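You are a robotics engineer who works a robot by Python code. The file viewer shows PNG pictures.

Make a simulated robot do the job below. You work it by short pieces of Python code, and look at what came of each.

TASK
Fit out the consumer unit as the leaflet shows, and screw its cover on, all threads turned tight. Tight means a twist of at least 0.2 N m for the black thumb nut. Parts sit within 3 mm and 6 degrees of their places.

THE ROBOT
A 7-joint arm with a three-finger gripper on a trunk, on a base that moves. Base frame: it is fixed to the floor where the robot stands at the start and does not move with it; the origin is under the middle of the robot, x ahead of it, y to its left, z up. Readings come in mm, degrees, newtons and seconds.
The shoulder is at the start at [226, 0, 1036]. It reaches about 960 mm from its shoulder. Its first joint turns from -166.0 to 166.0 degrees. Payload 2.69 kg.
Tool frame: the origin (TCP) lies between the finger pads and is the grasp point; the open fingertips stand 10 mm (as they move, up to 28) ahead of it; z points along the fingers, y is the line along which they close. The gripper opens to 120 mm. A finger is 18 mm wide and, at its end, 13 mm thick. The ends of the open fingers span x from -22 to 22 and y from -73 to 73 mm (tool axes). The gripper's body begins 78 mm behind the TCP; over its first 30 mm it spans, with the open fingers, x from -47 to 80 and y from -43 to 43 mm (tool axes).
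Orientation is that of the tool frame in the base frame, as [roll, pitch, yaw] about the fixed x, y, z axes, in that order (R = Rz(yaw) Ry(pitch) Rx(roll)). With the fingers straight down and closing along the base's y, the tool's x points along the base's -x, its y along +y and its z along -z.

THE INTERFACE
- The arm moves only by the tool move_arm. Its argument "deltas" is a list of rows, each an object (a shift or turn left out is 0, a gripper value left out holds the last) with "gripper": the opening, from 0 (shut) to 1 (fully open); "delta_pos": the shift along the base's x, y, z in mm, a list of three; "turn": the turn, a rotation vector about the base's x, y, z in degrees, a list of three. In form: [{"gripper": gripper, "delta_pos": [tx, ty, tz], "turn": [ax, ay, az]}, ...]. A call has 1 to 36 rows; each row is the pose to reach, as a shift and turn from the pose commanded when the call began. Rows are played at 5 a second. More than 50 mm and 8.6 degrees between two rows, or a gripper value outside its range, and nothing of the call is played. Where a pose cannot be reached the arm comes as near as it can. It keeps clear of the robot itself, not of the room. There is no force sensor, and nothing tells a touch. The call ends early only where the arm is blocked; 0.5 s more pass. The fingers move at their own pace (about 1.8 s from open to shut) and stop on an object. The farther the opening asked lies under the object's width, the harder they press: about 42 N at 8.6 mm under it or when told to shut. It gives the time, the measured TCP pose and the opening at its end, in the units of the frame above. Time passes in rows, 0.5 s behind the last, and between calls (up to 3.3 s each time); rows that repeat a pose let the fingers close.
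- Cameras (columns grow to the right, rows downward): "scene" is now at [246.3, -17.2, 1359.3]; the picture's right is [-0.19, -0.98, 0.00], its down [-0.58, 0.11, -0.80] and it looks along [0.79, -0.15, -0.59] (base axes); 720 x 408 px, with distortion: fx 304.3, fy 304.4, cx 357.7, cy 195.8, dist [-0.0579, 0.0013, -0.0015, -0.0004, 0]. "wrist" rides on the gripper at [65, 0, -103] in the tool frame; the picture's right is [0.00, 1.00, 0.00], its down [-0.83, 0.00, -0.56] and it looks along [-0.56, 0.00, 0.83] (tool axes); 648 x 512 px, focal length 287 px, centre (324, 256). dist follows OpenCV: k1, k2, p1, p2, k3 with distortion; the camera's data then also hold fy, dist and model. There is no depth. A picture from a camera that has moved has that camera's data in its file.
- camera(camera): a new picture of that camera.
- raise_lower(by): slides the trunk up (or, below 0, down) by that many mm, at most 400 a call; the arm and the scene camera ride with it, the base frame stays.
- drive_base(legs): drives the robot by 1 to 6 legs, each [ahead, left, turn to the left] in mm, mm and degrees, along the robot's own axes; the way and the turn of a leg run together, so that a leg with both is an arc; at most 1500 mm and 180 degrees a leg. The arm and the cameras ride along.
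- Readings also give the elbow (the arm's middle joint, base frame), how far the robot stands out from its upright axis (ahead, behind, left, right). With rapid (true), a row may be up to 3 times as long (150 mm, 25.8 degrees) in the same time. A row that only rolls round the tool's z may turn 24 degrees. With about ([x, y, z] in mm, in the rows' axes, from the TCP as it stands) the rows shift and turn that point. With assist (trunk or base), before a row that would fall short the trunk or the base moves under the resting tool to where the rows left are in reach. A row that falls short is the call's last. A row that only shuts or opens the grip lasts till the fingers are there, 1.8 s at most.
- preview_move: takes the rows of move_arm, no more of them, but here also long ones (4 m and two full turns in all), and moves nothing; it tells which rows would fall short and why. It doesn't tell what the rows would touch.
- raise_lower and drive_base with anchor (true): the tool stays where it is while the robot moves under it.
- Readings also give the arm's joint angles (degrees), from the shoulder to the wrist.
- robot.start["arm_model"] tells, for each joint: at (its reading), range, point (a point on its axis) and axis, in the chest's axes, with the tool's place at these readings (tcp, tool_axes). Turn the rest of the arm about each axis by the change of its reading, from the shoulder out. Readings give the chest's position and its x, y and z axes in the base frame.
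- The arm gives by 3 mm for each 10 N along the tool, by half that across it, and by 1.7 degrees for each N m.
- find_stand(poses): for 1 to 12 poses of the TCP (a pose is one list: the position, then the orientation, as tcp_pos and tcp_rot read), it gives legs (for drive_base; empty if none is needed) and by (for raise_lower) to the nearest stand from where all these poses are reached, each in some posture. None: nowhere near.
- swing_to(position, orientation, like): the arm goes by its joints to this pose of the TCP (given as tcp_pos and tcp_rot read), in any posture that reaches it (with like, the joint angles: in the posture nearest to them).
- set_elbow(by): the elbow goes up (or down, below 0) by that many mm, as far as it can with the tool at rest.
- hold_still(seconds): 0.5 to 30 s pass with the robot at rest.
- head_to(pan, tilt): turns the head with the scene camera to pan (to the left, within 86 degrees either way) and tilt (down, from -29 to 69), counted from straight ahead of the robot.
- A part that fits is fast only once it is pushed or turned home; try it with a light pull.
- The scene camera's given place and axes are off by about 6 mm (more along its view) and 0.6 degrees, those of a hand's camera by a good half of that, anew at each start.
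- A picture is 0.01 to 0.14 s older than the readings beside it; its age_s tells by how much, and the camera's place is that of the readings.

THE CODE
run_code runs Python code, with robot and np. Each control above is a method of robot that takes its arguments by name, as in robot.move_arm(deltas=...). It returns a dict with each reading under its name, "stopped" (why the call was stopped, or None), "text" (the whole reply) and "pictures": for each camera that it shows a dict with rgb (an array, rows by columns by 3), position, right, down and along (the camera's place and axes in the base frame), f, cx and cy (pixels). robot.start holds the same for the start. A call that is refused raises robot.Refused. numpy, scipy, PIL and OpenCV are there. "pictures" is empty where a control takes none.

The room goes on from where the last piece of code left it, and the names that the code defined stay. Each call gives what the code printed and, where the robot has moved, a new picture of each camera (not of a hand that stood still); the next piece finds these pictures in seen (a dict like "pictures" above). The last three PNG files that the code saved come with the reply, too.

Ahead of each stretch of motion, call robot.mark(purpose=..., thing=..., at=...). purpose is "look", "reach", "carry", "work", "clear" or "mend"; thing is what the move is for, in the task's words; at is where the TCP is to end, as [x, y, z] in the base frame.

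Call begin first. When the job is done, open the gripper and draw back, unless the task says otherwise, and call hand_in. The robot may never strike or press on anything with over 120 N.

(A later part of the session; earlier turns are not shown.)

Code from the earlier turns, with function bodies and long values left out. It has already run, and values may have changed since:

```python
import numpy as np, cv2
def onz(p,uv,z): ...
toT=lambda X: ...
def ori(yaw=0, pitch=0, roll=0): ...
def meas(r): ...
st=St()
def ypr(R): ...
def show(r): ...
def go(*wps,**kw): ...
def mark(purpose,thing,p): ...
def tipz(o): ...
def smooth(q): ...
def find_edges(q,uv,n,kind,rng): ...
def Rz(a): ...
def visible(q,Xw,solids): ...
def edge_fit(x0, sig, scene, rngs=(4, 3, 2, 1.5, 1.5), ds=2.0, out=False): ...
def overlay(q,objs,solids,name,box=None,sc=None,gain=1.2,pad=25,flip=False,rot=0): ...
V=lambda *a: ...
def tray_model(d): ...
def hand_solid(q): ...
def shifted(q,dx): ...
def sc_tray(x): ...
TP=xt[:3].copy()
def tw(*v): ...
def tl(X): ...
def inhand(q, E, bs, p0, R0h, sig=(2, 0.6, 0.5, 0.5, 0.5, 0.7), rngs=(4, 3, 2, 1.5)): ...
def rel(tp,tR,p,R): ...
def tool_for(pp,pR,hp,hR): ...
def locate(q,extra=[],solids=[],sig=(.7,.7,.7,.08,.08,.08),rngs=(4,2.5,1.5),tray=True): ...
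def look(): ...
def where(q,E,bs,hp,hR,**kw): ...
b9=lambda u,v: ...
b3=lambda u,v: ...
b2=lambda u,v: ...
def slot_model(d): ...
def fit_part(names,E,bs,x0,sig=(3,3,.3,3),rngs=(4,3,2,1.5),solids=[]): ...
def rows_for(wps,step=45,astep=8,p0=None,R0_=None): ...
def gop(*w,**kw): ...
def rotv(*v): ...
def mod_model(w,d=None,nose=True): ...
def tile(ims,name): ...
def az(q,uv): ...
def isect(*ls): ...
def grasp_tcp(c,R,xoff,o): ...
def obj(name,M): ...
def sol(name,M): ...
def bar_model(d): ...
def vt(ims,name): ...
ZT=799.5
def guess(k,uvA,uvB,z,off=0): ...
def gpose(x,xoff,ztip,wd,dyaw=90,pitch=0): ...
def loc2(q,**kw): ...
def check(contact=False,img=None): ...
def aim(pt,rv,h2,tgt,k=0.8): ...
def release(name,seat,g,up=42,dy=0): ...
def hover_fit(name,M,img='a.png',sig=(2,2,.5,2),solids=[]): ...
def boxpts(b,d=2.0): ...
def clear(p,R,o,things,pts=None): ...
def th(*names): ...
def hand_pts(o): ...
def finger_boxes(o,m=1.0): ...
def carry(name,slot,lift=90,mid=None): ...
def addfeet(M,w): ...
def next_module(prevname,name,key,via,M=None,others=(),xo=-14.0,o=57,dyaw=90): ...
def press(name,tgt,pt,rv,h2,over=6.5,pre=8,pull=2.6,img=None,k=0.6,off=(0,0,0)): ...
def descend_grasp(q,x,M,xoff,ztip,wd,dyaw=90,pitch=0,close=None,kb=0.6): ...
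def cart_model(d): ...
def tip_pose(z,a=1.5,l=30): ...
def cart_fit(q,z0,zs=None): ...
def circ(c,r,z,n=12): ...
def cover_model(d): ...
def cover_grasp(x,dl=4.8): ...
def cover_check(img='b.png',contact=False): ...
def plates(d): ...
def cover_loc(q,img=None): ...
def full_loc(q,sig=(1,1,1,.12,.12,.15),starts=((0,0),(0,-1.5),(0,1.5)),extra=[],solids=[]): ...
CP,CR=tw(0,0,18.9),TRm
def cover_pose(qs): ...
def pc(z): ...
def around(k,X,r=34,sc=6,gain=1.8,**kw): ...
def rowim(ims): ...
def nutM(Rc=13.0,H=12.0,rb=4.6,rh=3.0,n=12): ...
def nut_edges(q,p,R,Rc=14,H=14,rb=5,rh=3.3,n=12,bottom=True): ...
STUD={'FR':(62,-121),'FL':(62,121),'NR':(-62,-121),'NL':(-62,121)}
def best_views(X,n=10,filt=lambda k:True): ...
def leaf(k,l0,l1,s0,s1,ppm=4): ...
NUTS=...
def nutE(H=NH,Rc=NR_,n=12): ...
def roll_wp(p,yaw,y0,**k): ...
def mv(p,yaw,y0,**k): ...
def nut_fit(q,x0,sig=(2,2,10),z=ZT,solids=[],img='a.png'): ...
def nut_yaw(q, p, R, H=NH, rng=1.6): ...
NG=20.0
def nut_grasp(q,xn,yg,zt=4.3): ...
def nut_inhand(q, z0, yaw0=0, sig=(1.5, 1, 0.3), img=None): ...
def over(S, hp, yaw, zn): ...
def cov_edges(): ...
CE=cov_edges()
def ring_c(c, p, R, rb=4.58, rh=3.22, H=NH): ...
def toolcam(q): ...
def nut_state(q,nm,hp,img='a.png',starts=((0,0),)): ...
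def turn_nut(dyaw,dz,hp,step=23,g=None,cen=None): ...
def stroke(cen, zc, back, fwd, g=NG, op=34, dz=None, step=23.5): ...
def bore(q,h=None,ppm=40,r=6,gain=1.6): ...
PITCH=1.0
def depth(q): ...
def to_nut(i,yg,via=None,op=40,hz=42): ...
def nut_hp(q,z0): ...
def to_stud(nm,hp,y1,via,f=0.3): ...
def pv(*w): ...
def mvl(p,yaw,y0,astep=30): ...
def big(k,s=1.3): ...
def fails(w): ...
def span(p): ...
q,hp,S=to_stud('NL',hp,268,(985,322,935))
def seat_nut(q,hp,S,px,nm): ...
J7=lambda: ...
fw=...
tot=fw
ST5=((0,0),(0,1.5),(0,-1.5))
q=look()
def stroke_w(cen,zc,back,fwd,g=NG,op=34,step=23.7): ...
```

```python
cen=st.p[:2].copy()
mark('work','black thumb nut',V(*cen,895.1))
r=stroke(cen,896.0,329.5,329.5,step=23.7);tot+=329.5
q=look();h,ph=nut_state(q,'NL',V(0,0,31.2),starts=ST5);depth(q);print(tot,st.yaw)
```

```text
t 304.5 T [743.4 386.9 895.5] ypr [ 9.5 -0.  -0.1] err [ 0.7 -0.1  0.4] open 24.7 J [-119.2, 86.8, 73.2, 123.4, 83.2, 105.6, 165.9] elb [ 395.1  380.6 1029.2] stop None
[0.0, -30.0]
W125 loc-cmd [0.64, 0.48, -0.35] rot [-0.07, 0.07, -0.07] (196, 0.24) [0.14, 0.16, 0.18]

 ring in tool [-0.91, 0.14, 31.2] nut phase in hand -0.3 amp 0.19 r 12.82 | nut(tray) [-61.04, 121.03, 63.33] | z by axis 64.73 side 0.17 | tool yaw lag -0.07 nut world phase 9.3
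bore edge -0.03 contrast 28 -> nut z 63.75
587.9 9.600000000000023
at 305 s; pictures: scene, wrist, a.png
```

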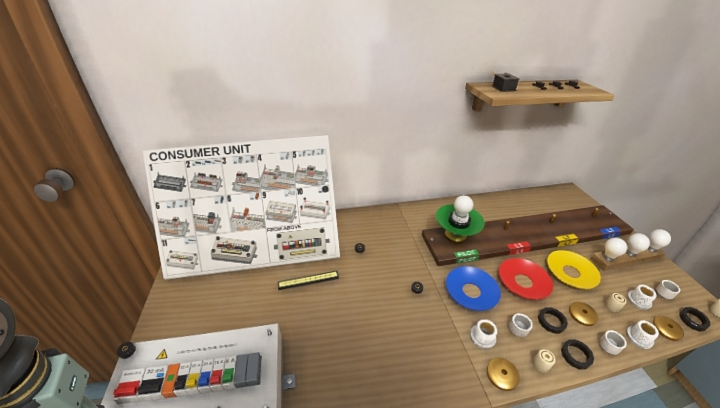

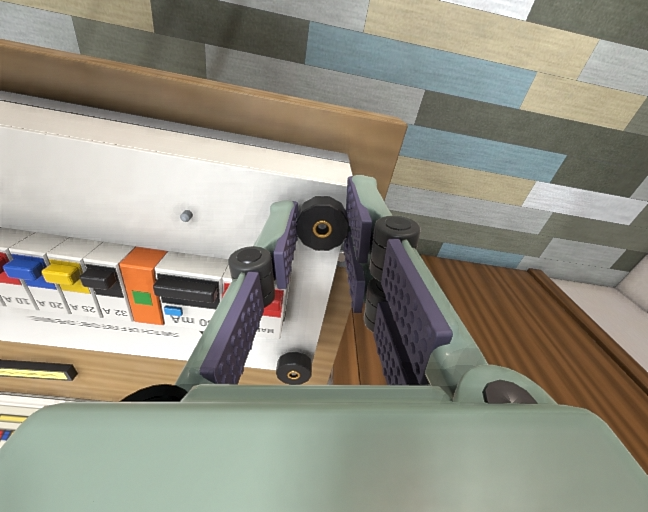

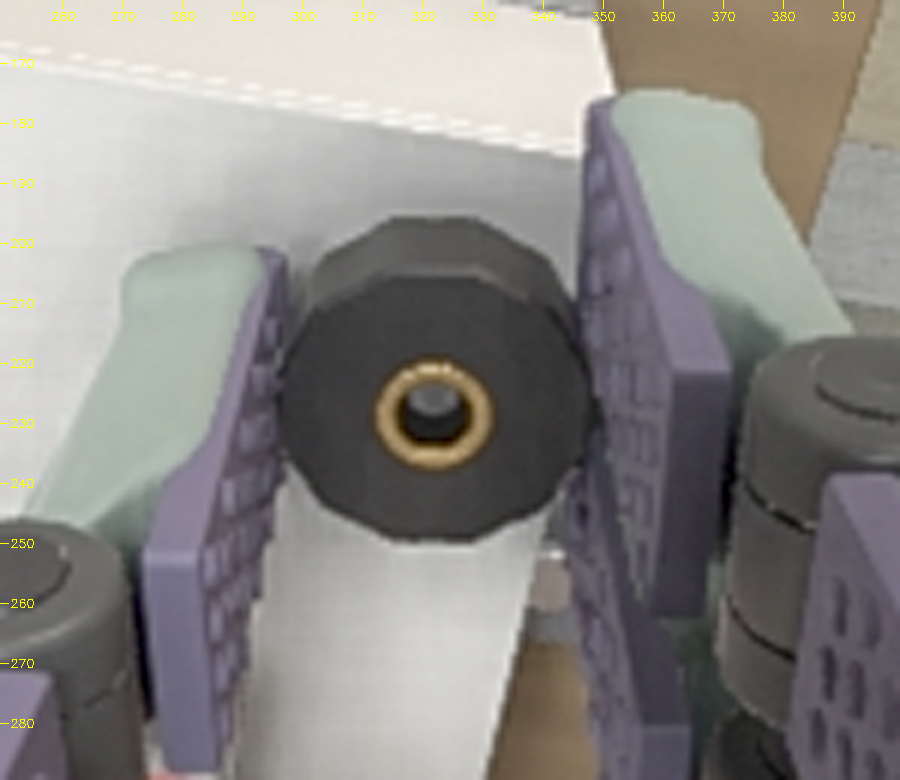

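```python
cen=cen+[0.4,0.0]
for zc in (895.3,894.6):
    mark('work','black thumb nut',V(*cen,zc-.9))
    r=stroke(cen,zc,330,330,step=23.7);tot+=330
    q=look();h,ph=nut_state(q,'NL',V(0,0,31.2),starts=ST5);depth(q);print(tot,st.yaw)
    assert abs(h[0])<2.2 and abs(ph)<4
```

```text
t 312.2 T [744.1 387.1 896.3] ypr [9.6 0.4 0.1] err [1.  0.1 1.9] open 24.7 J [-119.7, 88.3, 73.7, 123.6, 82.5, 104.1, 165.9] elb [ 392.2  379.3 1038.6] stop None
[0.0, 0.0]
W126 loc-cmd [0.84, 0.5, 1.22] rot [0.18, -0.21, 0.02] (196, 0.24) [0.14, 0.16, 0.18]

 ring in tool [0.76, 0.18, 31.2] nut phase in hand -1.3 amp 0.21 r 12.63 | nut(tray) [-61.95, 120.95, 64.2] | z by axis 63.77 side 0.16 | tool yaw lag 0.02 nut world phase 8.3
bore edge -0.6 contrast 27 -> nut z 62.71
917.9 9.600000000000023
t 319.9 T [743.2 387.9 895.2] ypr [9.3 0.2 0. ] err [0.2 0.9 1.5] open 24.7 J [-119.4, 87.6, 73.5, 123.5, 83.0, 104.9, 166.2] elb [ 394.2  378.4 1032.3] stop None
[0.0, -20.0]
W127 loc-cmd [-1.22, -0.05, 2.68] rot [0.23, -0.1, -0.32] (195, 0.31) [0.14, 0.17, 0.2]

 ring in tool [0.78, 0.18, 31.2] nut phase in hand -1.3 amp 0.21 r 12.62 | nut(tray) [-64.09, 120.44, 64.96] | z by axis 60.44 side 0.34 | tool yaw lag -0.32 nut world phase 8.0
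bore edge -1.2 contrast 46 -> nut z 61.63
1247.9 9.600000000000023
at 320 s; pictures: scene, wrist, a.png
```

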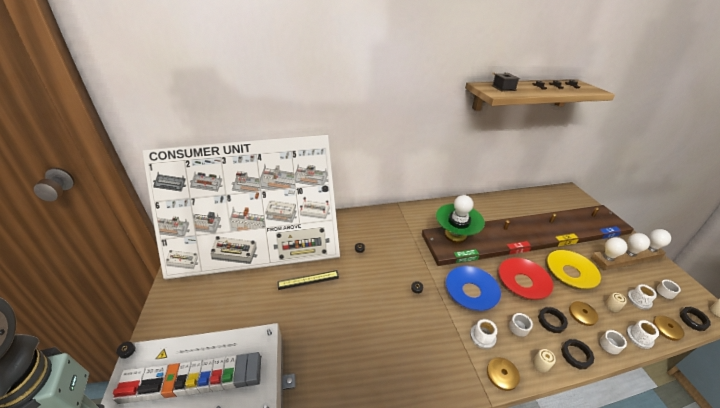

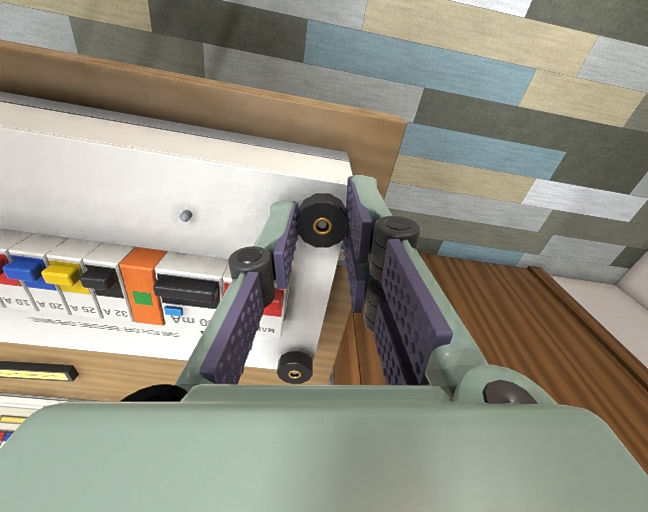

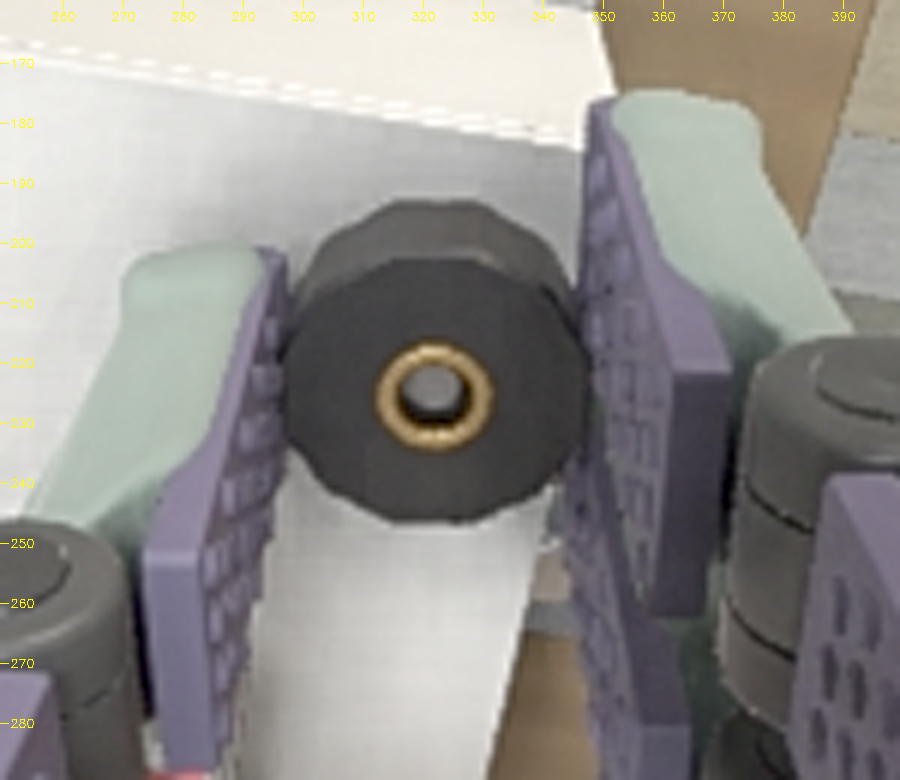

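```python
def lag(q): 
    a=(ypr(q['R'])[0]-st.yaw+180)%360-180;b=(ypr(q['pose'][1])[0]-st.yaw+180)%360-180;return a,b
def finish(nm,tot,stepa=40):
    while True:
        q=look();h,ph=nut_state(q,nm,V(0,0,31.2),starts=ST5);depth(q);a,b=lag(q);print('total',round(tot),'yaw',round(st.yaw,1),'lag',round(a,2),round(b,2))
        if (abs(ph)>5 and (a+b)/2>0.55) or (a+b)/2>0.85: print('stalled');return tot
        d=min(stepa,168-J7())
        if d<8: print('stroke used up');return tot
        gop(dict(R=ori(st.yaw-d),via=[0,0,-d],astep=14));st.yaw-=d;tot+=d
mark('work','black thumb nut',V(*cen,893.2))
r=stroke(cen,893.8,329.5,220,step=23.7);tot+=220
tot=finish('NL',tot)
```

```text
t 326.7 T [743.  387.2 894.1] ypr [119.6   0.1  -0.1] err [-0.1  0.2  0.9] open 24.7 J [-119.3, 87.4, 73.7, 123.5, 83.2, 105.0, 56.0] elb [ 394.9  381.3 1033.8] stop None
[110.0, -20.0]
W128 loc-cmd [1.19, 0.72, -0.22] rot [0.31, -0.17, 0.53] (123, 0.23) [0.08, 0.09, 0.17]

 ring in tool [0.21, 0.4, 31.2] nut phase in hand -1.1 amp 0.21 r 12.84 | nut(tray) [-61.08, 120.81, 61.57] | z by axis 60.36 side 0.42 | tool yaw lag 0.53 nut world phase 28.6
bore edge -1.23 contrast 48 -> nut z 61.58
total 1468 yaw 119.1 lag 0.5 0.53
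t 327.6 T [743.  386.8 894.1] ypr [79.7  0.4 -0.1] err [-0.  -0.2  0.9] open 24.7 J [-119.4, 87.5, 73.7, 123.7, 83.2, 104.8, 95.7] elb [ 394.1  380.5 1031.1] stop None
W129 loc-cmd [-1.31, -1.6, 3.4] rot [0.27, -0.29, 0.89] (127, 0.21) [0.13, 0.16, 0.28]

 ring in tool [0.05, 0.35, 31.2] nut phase in hand 2.0 amp 0.19 r 12.76 | nut(tray) [-63.64, 118.87, 65.18] | z by axis 60.34 side 1.44 | tool yaw lag 0.89 nut world phase 22.0
bore edge -1.25 contrast 25 -> nut z 61.54
total 1508 yaw 79.1 lag 0.6 0.89
t 329.0 T [742.8 386.8 894. ] ypr [39.2 -0.1 -0. ] err [-0.3 -0.2  0.8] open 24.7 J [-119.6, 88.5, 74.3, 123.4, 82.4, 103.9, 136.4] elb [ 395.3  380.6 1038. ] stop None
W130 loc-cmd [0.53, 0.43, 0.76] rot [-0.15, 0.3, 0.03] (187, 0.2) [0.16, 0.11, 0.2]

 ring in tool [0.06, 0.27, 31.2] nut phase in hand 2.6 amp 0.21 r 12.78 | nut(tray) [-61.98, 120.82, 62.55] | z by axis 62.11 side 0.12 | tool yaw lag 0.03 nut world phase 11.8
bore edge -1.35 contrast 26 -> nut z 61.36
total 1548 yaw 39.1 lag 0.1 0.03
t 330.2 T [743.  387.  893.8] ypr [ 7.8 -0.   0. ] err [-0.1 -0.   0.6] open 25.1 J [-119.7, 89.8, 74.0, 123.2, 81.3, 103.5, 167.9] elb [ 392.2  379.1 1040.1] stop None
W131 loc-cmd [0.19, 0.57, 0.42] rot [0.01, 0.05, 0.25] (190, 0.35) [0.18, 0.16, 0.19]

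 ring in tool [0.36, 0.13, 31.2] nut phase in hand -4.4 amp 0.24 r 12.68 | nut(tray) [-62.34, 120.97, 62.21] | z by axis 61.19 side 0.07 | tool yaw lag 0.25 nut world phase 3.4
bore edge -1.43 contrast 52 -> nut z 61.22
total 1580 yaw 7.5 lag 0.3 0.25
stroke used up
at 330 s; pictures: scene, wrist, a.png
```

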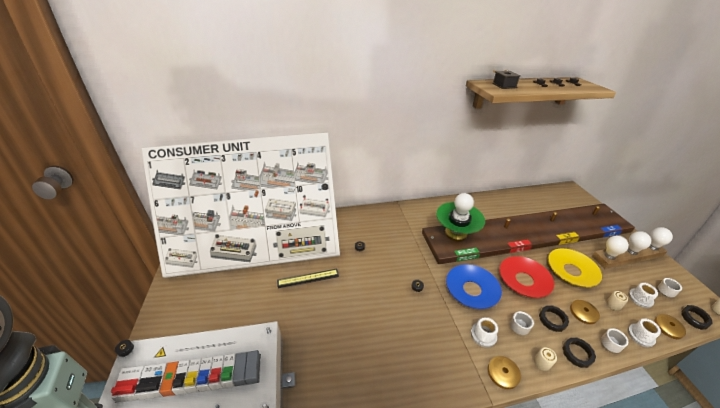

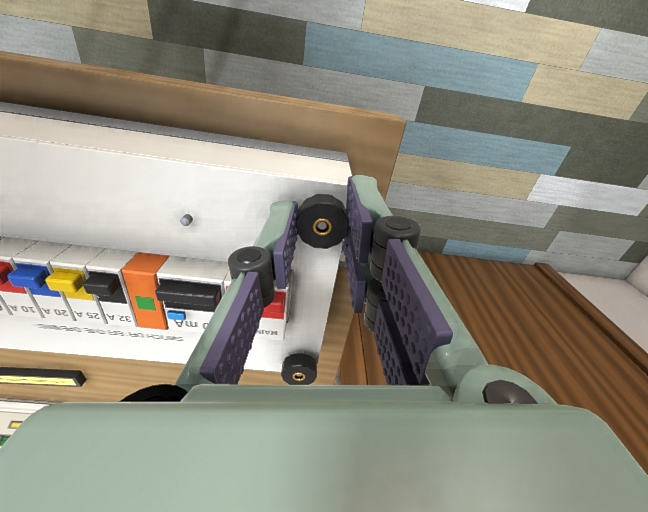

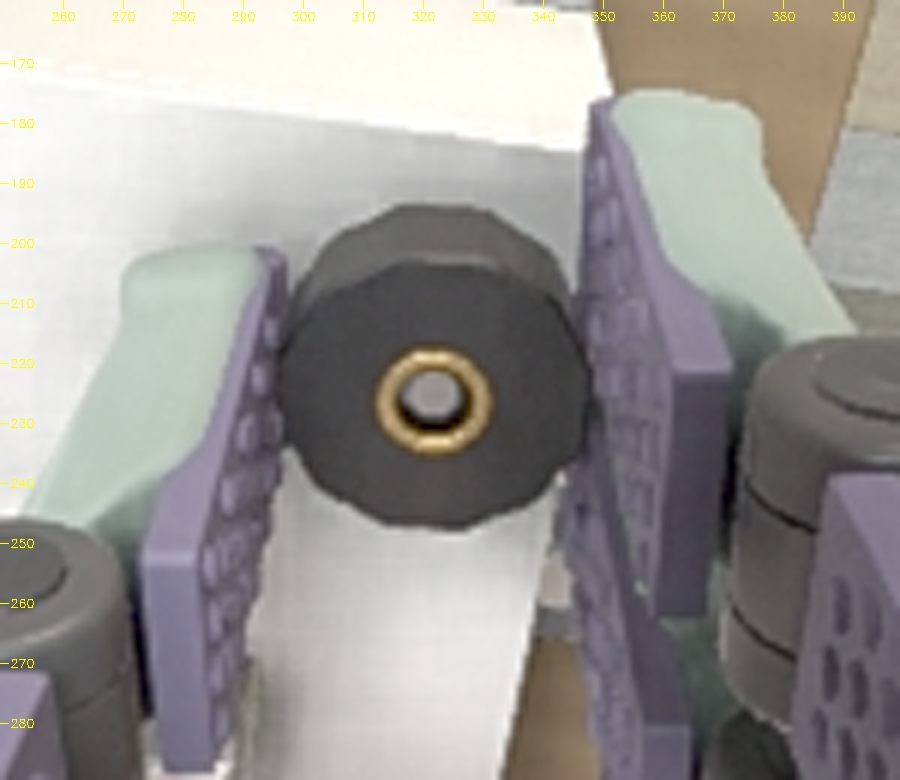

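```python
mark('work','black thumb nut',V(*cen,893.6))
r=stroke(cen,893.6,63.4-st.yaw,20,g=16,dz=0,step=20);tot+=20
q=look();h,ph=nut_state(q,'NL',V(0,0,31.2),starts=ST5);depth(q);print(lag(q),st.yaw)
```

```text
t 333.4 T [742.2 387.1 891.5] ypr [44.2 -0.   0.2] err [-0.8  0.1 -2.1] open 25.1 J [-119.6, 89.0, 73.4, 123.4, 81.6, 104.4, 131.2] elb [ 391.   377.5 1033.8] stop None
[40.0, -20.0]
W132 loc-cmd [-0.15, -0.15, -1.84] rot [0.06, 0.38, 0.8] (183, 0.25) [0.18, 0.12, 0.2]

 ring in tool [-2.14, -0.01, 31.2] nut phase in hand 1.0 amp 0.22 r 12.98 | nut(tray) [-60.93, 121.67, 60.35] | z by axis 62.32 side 0.27 | tool yaw lag 0.8 nut world phase 15.2
bore edge -1.65 contrast 32 -> nut z 60.81
(np.float64(0.8000000000000114), np.float64(0.8001115340724709)) 43.4
at 333 s; pictures: scene, wrist, a.png
```

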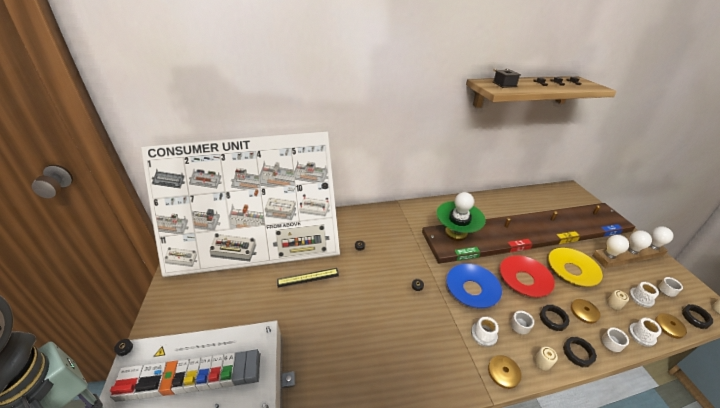

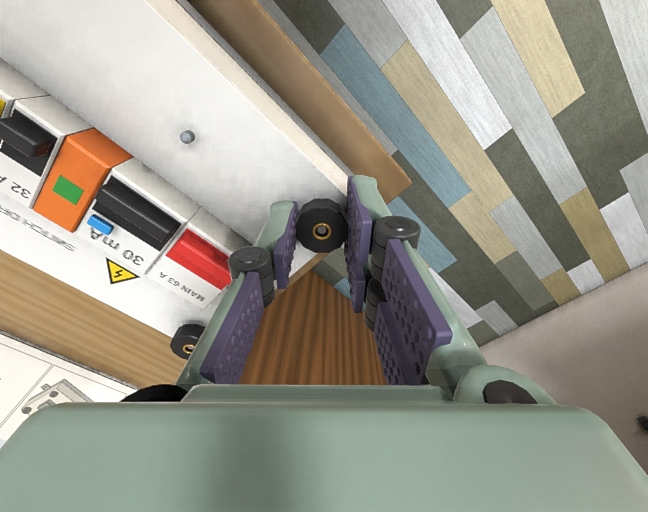

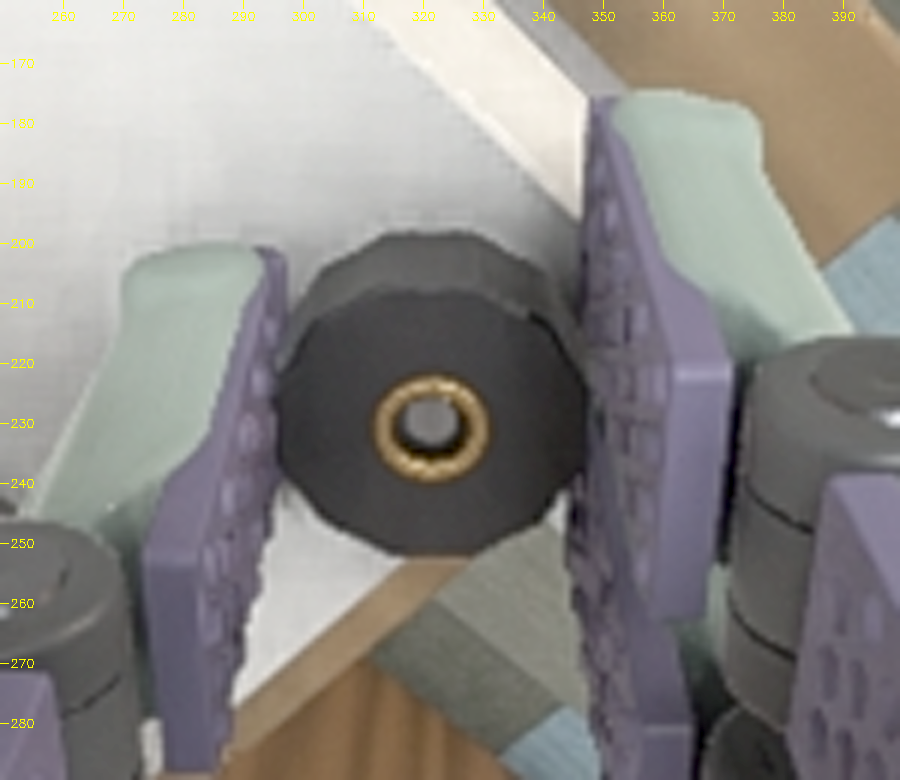

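```python
mark('clear','black thumb nut',V(*cen,935))
gop(dict(g=34),dict(p=V(*cen,935),step=21));st.held=None
g3=V(NUTS[3][0],NUTS[3][1],ZT+4.3+tipz(25.6))
mark('reach','black thumb nut',g3)
r=robot.drive_base(legs=[[-70,-215,0]]);st.r=r;st.p,st.R=meas(r);show(r);st.yaw=ypr(st.R)[0]
print(r['robot x, y, heading'],toT(r['chest position']),r['text'][:200])
q=look();s_=full_loc(q,sig=(3,3,2,.2,.2,.3),extra=[(CP,CR,CE)],starts=((0,0),(0,2),(0,-2),(2,0),(-2,0)));overlay(*s_,'a.png',box=(0,0,648,400),sc=2);
```

```text
t 335.3 T [741.9 387.4 936.2] ypr [43.5 -0.1  0.1] err [-1.1  0.4  1.2] open 34.4 J [-119.6, 94.4, 70.2, 121.2, 75.7, 104.5, 132.4] elb [ 394.5  380.8 1072.6] stop None
t 337.8 T [671.6 176.1 935. ] ypr [43.7  0.1  0.2] err [0. 0. 0.] open 34.4 J [-119.6, 94.4, 70.2, 121.2, 75.7, 104.5, 132.5] elb [ 324.1  163.2 1069.3] stop None
[198.2, -224.6, -14.7] [ 374.9 -163.6 1033.3] time: 337.8
tcp_pos: [694.3, -3.7, 935.0]
tcp_rot: [179.8, 0.1, -151.3]
opening: 34.4
joint angles: [-119.6, 94.4, 70.2, 121.2, 75.7, 104.5, 132.5]
elbow: [355.3, 73.8, 1069.3]
trunk travel left (down
W133 loc-cmd [-0.09, -0.98, 0.1] rot [0.05, -0.08, -0.1] (151, 0.16) [0.26, 0.32, 0.5]
at 338 s; pictures: scene, wrist, a.png
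```

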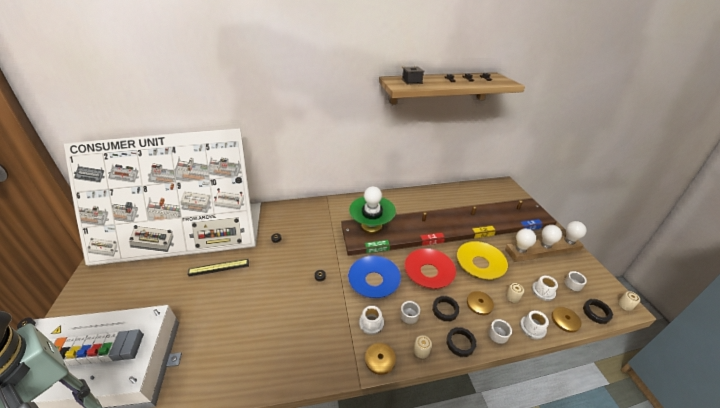

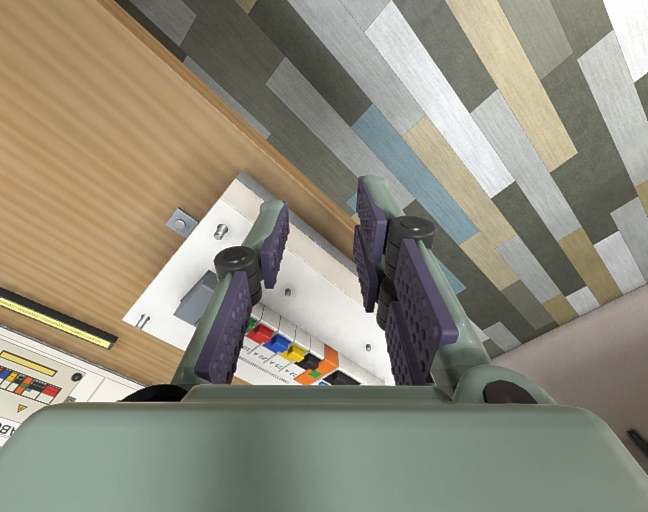

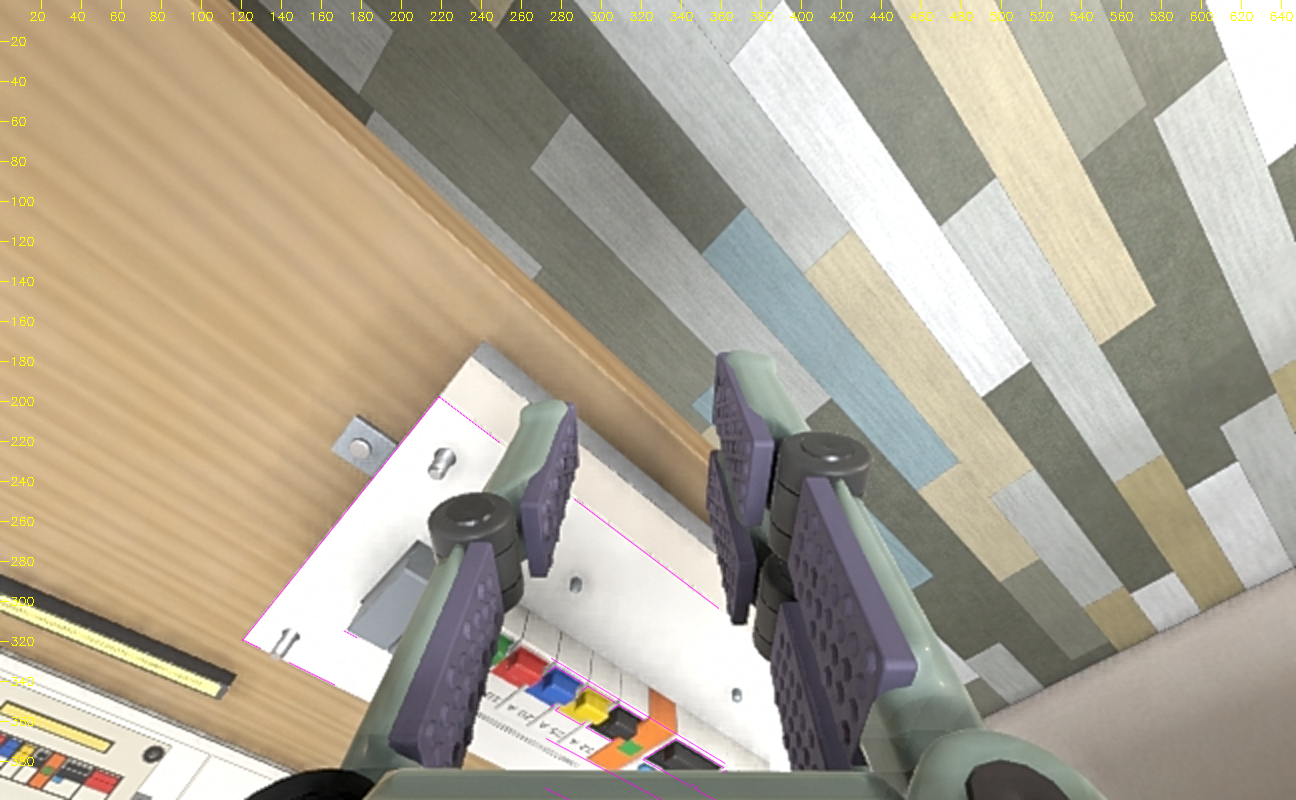

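```python
st.p=V(671.8,175.1,935.0);st.R=ori(43.6);st.yaw=43.6
def hover_nut(i,yg,w_pre,via,f=0.6,op=40,hz=42):
    x=NUTS[i];g=V(x[0],x[1],ZT+4.3+tipz(25.6));y0=st.yaw;ym=y0+(yg-y0)*f
    mark('reach','black thumb nut',g)
    r=gop(*w_pre,mv(via,ym,y0,g=op),mv(g+[0,0,hz],yg,ym));st.yaw=yg;st.held=None
    q=look();xn,inf=nut_fit(q,NUTS[i]);o=nut_yaw(q,xn[:3],np.eye(3));xn[3]=NUTS[i][3]+(o[0]-NUTS[i][3]+15)%30-15
    c,v_=ring_c(q,xn[:3],np.eye(3));print('ring',c.round(2),'yaw',round(xn[3],1),'bias',(q['pose'][0]-st.p).round(2));xn[:2]=c[:2]
    return q,xn
q,xn=hover_nut(3,165,[],(850,-20,925),f=0.6)
```

```text
t 341.3 T [ 953.9 -166.5  872.7] ypr [165.4  -0.   -0.2] err [-0.4 -1.5 -0.4] open 40.6 J [-53.3, 109.1, 93.4, 106.6, 72.6, 81.7, -36.5] elb [ 706.    91.1 1150.2] stop None
W134 nut [953.51, -165.31, 16.64] (78, 0.21)
ring [ 953.6 -165.4  799.5] yaw 15.2 bias [ 0.3 -1.  -0.2]
at 341 s; pictures: scene, wrist, a.png
```

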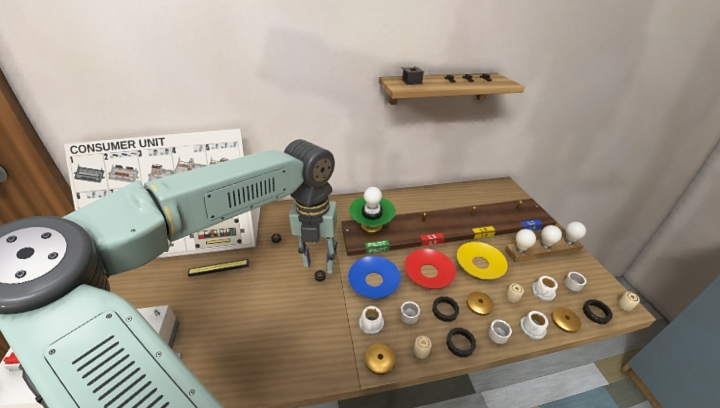

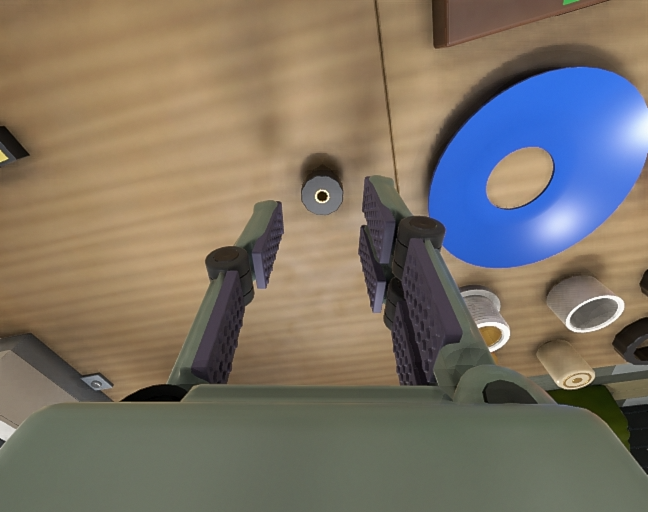

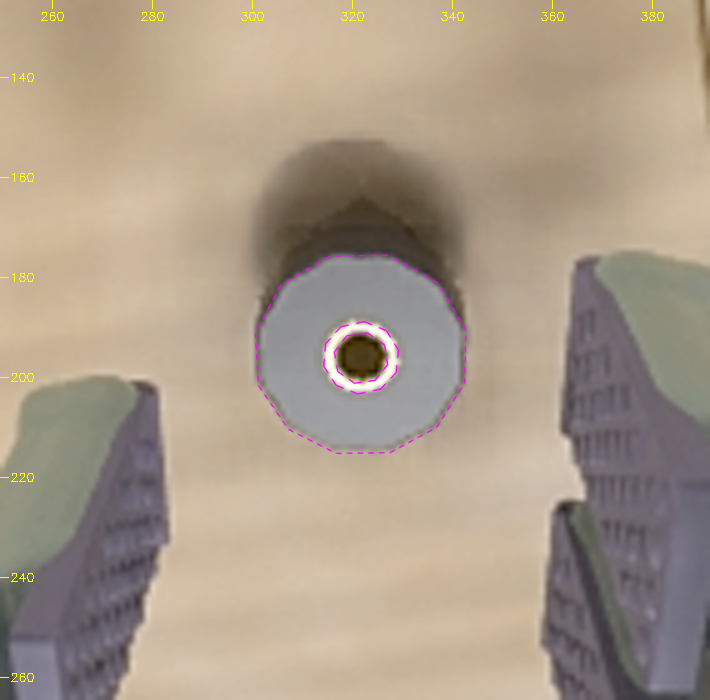

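```python
q=nut_grasp(q,xn,165.1)
hp,ph=nut_hp(q,q['pose'][0][2]-ZT);print(q['pose'][0]-st.p)
assert 24<st.r['opening']<26.3 and abs(hp[0])<2.2 and abs(ph)<5
S=tw(STUD['NR'][0]+.2,STUD['NR'][1]+.1,0)
for y1 in (300,290,280,270,260,250,240):
    ym=st.yaw+(y1-st.yaw)*.3
    f,t=fails([dict(p=st.p+[0,0,30],step=15),mv((880,-40,930),ym,st.yaw),mv(over(S,hp,y1,114.2),y1,ym),dict(p=over(S,hp,y1,63),step=16)]);print(y1,f)
    if not f: break
q,hp,S=to_stud('NR',hp,y1-4,(880,-40,930))
```

```text
t 343.3 T [ 951.9 -164.6  831.5] ypr [165.   -0.2  -0.2] err [-1.5  0.   0.3] open 25.4 J [-53.1, 106.4, 97.2, 108.2, 76.6, 78.3, -37.4] elb [ 708.    94.7 1134.8] stop None
W135 in hand [1.03, -0.02, 32.38] phase 0.1 r [12.44, -0.3, -0.0]
[-0.7  0.6  0.7]
300 []
t 347.5 T [744.5 144.4 947.7] ypr [-63.7  -0.3   0.1] err [ 0.2 -0.5  0.9] open 25.4 J [-111.0, 109.7, 77.8, 117.2, 67.4, 91.4, -124.5] elb [ 384.5  162.3 1163.3] stop None
[300.0, -10.0]
W136 in hand [1.13, -0.12, 32.38] phase 1.0 r [12.93, -0.37, 0.05]
loc-cmd [0.37, -0.01, 0.49] rot [0.41, 0.2, 0.17] (227, 0.23) [0.19, 0.16, 0.27]
stud px [[321.6 185.2]] in tool [ 0.6 -0.3 72.9] nut [ 1.1 -0.1 32.4]
at 347 s; pictures: scene, wrist, a.png, b.png
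```

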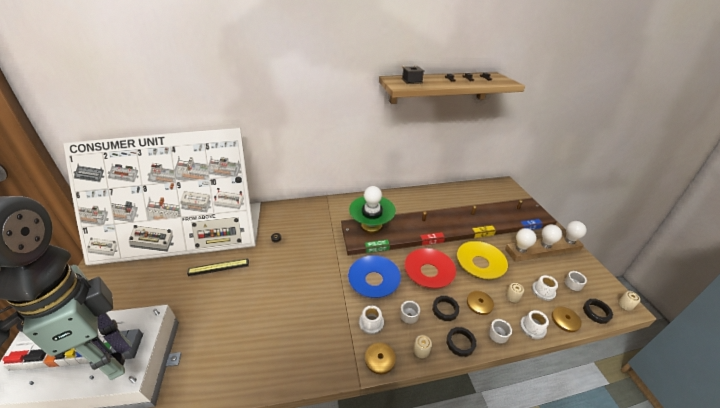

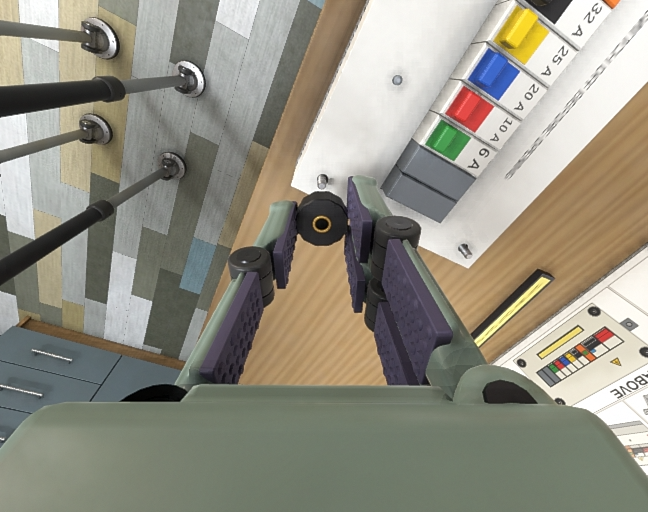

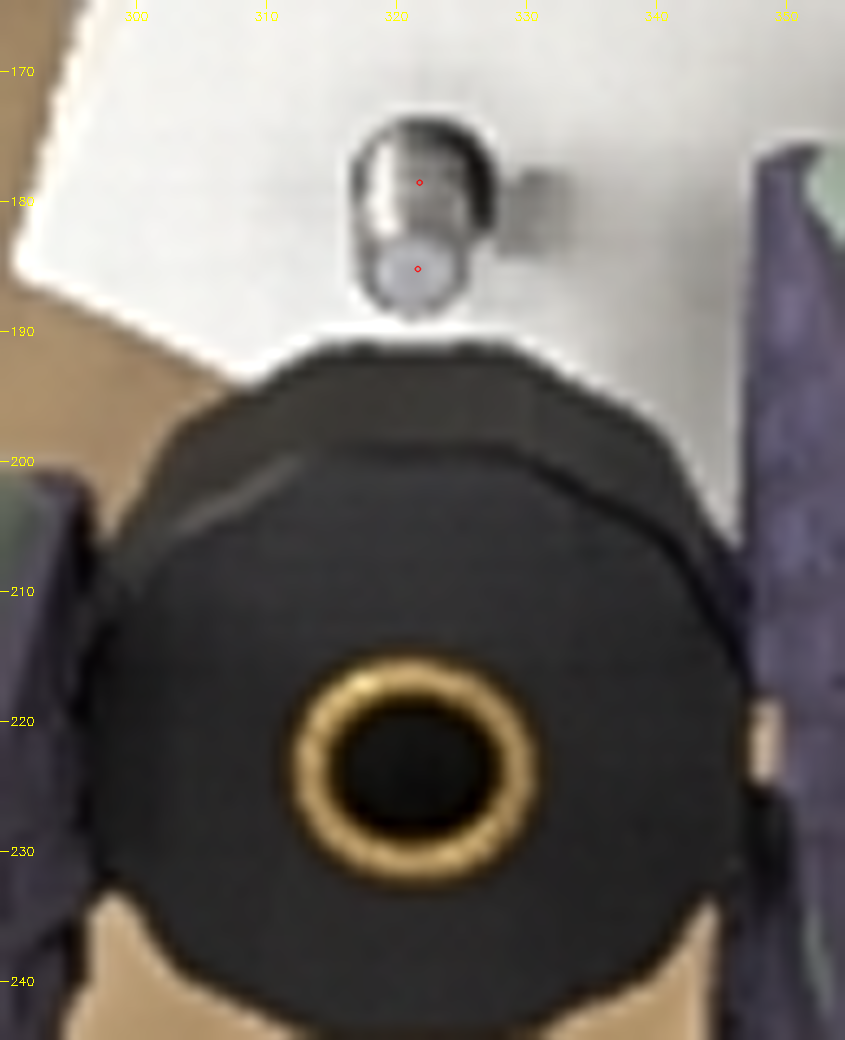

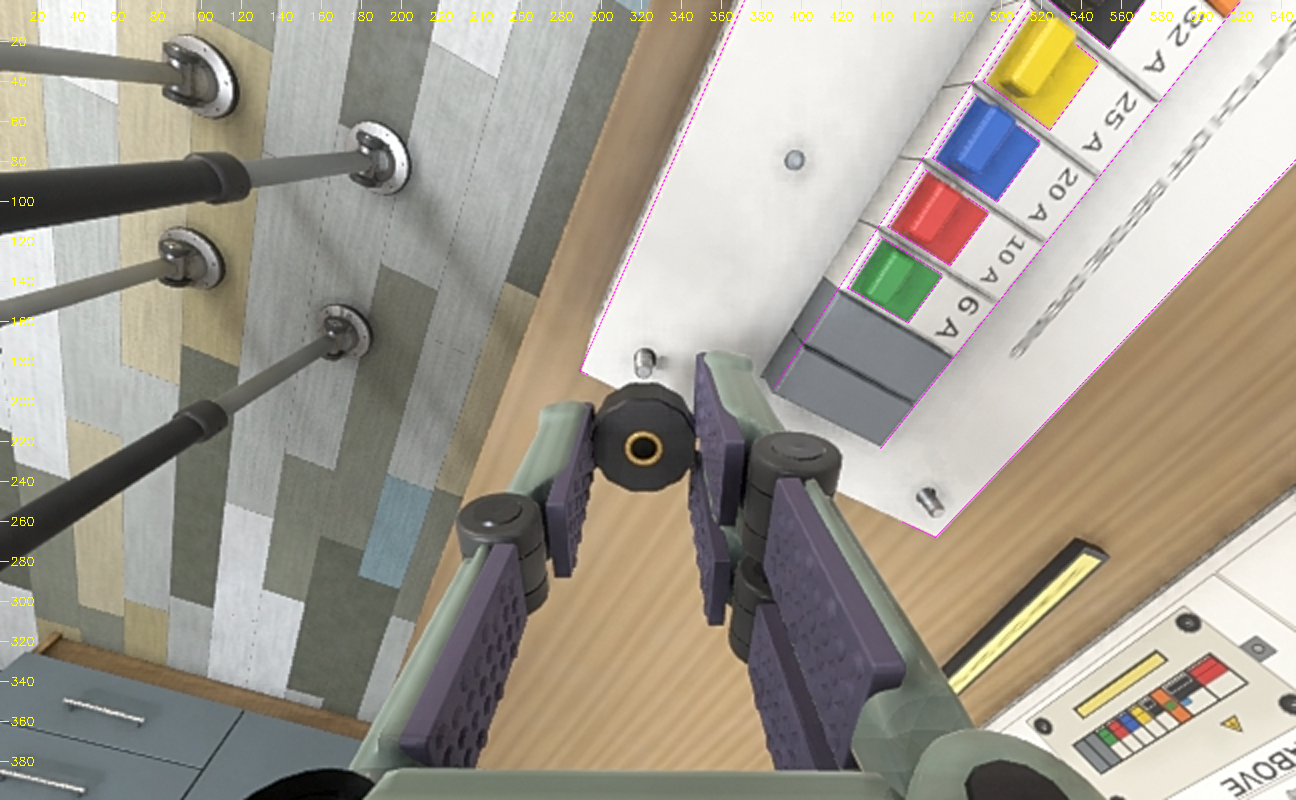

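```python
def seat_nut(q,hp,S,px,nm):
    p,R=q['pose'];X=onz(q,px,TP[2]+74.2);t=R.T@(X-p);d1=R@V(t[0]-hp[0],t[1]-hp[1],0);d2=X-(p+R@hp);d=(d1+d2)/2;print('stud',tl(X).round(2),'corr',d1[:2].round(2),d2[:2].round(2))
    zc=TP[2]+63.0+hp[2]
    p1=st.p+V(d[0],d[1],0)
    go(dict(p=V(p1[0],p1[1],zc+20),step=16),dict(p=V(p1[0],p1[1],zc),step=5))
    q=look();h,ph=nut_state(q,nm,hp,starts=((0,0),(0,1.5),(0,-1.5),(1.5,0),(-1.5,0)));depth(q);return q,h
def first_stroke(nm,hp):
    mark('work','black thumb nut',st.p)
    fw=165-J7()
    while fails([dict(R=ori(st.yaw-fw),via=[0,0,-fw],astep=23)])[0]: fw-=10
    r=turn_nut(-fw,-0.3,hp)
    q=look();h,ph=nut_state(q,nm,hp,starts=ST5);depth(q);print(fw,st.yaw);return fw
q,h=seat_nut(q,hp,S,(321.3,185.5),'NR')
zn=tl(q['pose'][0])[2]-hp[2];print(zn)
assert zn<67.5 and np.abs(h-hp).max()<0.7
tot=first_stroke('NR',hp)
```

```text
stud [ -61.9 -121.2   74.2] corr [-0.1 -0.8] [-0.2 -0.6]
t 349.0 T [743.9 143.4 897.6] ypr [-64.   -0.1   0. ] err [-0.2 -0.8  2. ] open 25.4 J [-110.7, 106.7, 83.4, 120.0, 72.5, 87.2, -125.7] elb [ 385.1  170.5 1138.6] stop None
W137 loc-cmd [0.2, 0.06, 2.37] rot [0.16, -0.03, 0.13] (184, 0.17) [0.14, 0.09, 0.23]

 ring in tool [1.16, -0.1, 32.38] nut phase in hand 0.7 amp 0.21 r 12.95 | nut(tray) [-61.88, -121.36, 65.38] | z by axis 66.18 side 0.3 | tool yaw lag 0.13 nut world phase 26.8
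bore edge 1.05 contrast 12 -> nut z 65.7
65.374955759999
t 352.1 T [744.8 144.3 897. ] ypr [5.1 0.3 0.4] err [ 0.2 -1.1  1.7] open 25.4 J [-108.3, 92.7, 76.1, 120.1, 80.9, 100.4, 162.2] elb [ 391.1  188.9 1059. ] stop None
rows 13 [10.0, -200.0]
W138 loc-cmd [-0.67, 0.37, 1.62] rot [0.38, -0.36, -0.32] (199, 0.29) [0.16, 0.16, 0.23]

 ring in tool [1.01, 0.04, 32.38] nut phase in hand 0.7 amp 0.2 r 12.79 | nut(tray) [-62.46, -120.8, 64.32] | z by axis 62.91 side 0.07 | tool yaw lag -0.32 nut world phase 5.7
bore edge 0.55 contrast 15 -> nut z 64.79
290.7 5.300000000000011
at 352 s; pictures: scene, wrist, a.png
```

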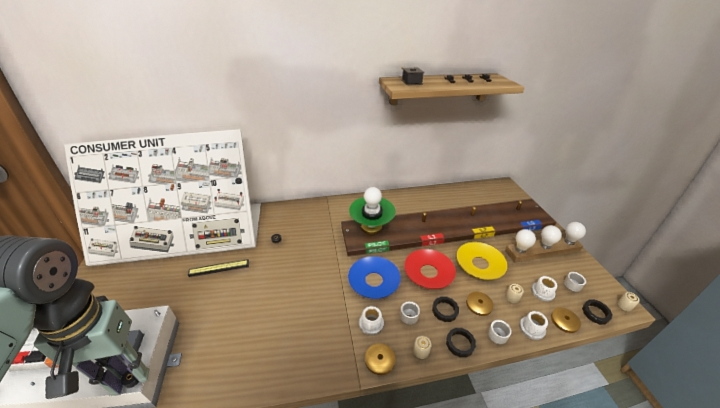

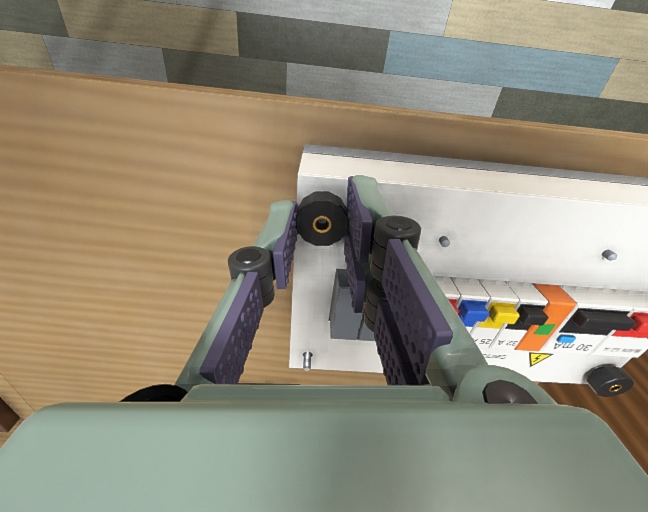

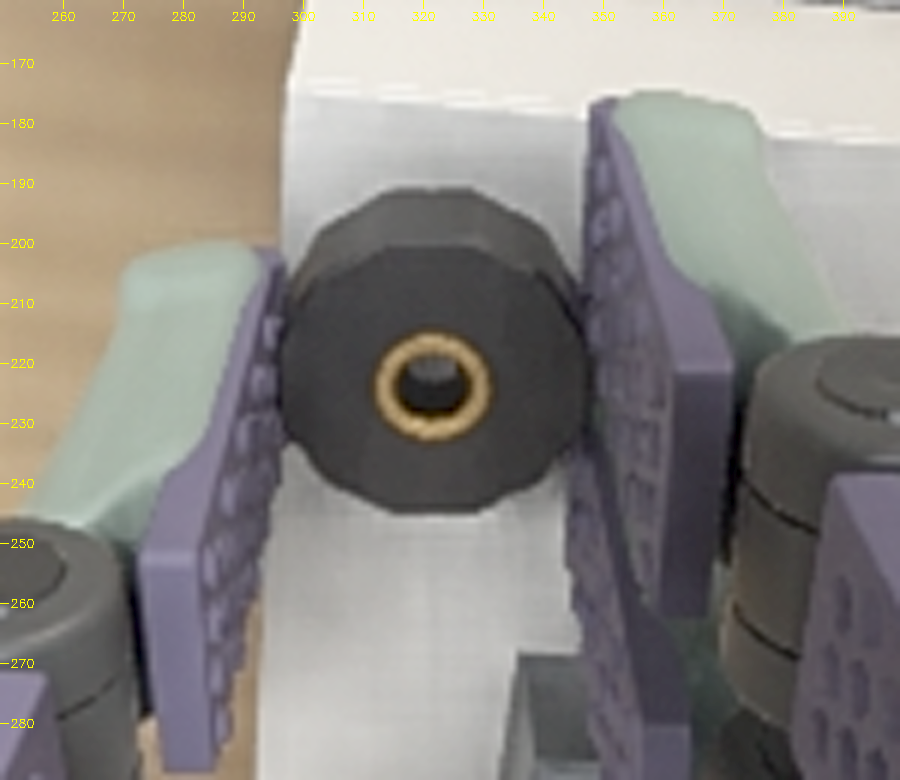

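```python
def run_strokes(nm,cen,zcs,tot,ph0=0):
    for zc in zcs:
        b=330
        while fails(stroke_w(cen,zc,b,b))[0]: b-=30
        mark('work','black thumb nut',V(*cen,zc-.9))
        r=stroke(cen,zc,b,b,step=23.7);tot+=b
        q=look();h,ph=nut_state(q,nm,V(0,0,31.2),starts=ST5);depth(q);print('total',tot,st.yaw)
        assert abs(h[0])<2.6 and abs(ph)<4
    return tot
cen=(st.p+st.R@V(hp[0],hp[1],0))[:2]+[0,0.2];print(cen)
tot=run_strokes('NR',cen,(896.2,895.4,894.7),tot)
```

```text
[743.5 145.4]
t 359.7 T [743.5 145.3 897. ] ypr [ 5.1 -0.2 -0.1] err [ 0.  -0.1  1.7] open 24.7 J [-108.9, 95.6, 77.6, 119.9, 78.8, 98.0, 162.8] elb [ 386.7  185.6 1074.4] stop None
[10.0, -170.0]
W139 loc-cmd [-1.27, 0.17, 0.51] rot [0.01, 0.09, -0.22] (181, 0.35) [0.19, 0.17, 0.23]

 ring in tool [-0.52, 0.17, 31.2] nut phase in hand 1.5 amp 0.23 r 12.89 | nut(tray) [-62.91, -120.96, 64.39] | z by axis 62.36 side 0.02 | tool yaw lag -0.22 nut world phase 6.6
bore edge 0.05 contrast 34 -> nut z 63.89
total 620.7 5.300000000000011
t 367.3 T [743.7 145.9 894.8] ypr [ 5.  -0.1  0. ] err [0.2 0.5 0.3] open 24.7 J [-108.2, 92.6, 75.6, 119.9, 80.5, 101.1, 162.3] elb [ 393.   189.5 1056. ] stop None
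[10.0, -210.0]
W140 loc-cmd [-0.81, 0.29, 0.85] rot [0.14, -0.04, -0.42] (194, 0.3) [0.15, 0.18, 0.23]

 ring in tool [0.55, 0.18, 31.2] nut phase in hand 1.0 amp 0.19 r 12.72 | nut(tray) [-63.44, -120.85, 63.94] | z by axis 60.84 side 0.15 | tool yaw lag -0.42 nut world phase 5.8
bore edge -0.48 contrast 25 -> nut z 62.94
total 950.7 5.300000000000011
t 375.2 T [742.8 145.3 894.7] ypr [5.1 0.2 0. ] err [-0.7 -0.1  0.9] open 24.7 J [-108.5, 92.2, 76.4, 120.3, 81.3, 100.4, 162.0] elb [ 388.9  188.2 1060.2] stop None
[10.0, -200.0]
W141 loc-cmd [-0.77, 0.35, 0.81] rot [0.07, -0.23, -0.11] (193, 0.31) [0.16, 0.17, 0.22]

 ring in tool [0.65, 0.18, 31.2] nut phase in hand 1.0 amp 0.22 r 12.74 | nut(tray) [-63.4, -120.84, 63.19] | z by axis 60.1 side 0.18 | tool yaw lag -0.11 nut world phase 6.2
bore edge -1.1 contrast 43 -> nut z 61.81
total 1280.7 5.300000000000011
at 375 s; pictures: scene, wrist, a.png
```

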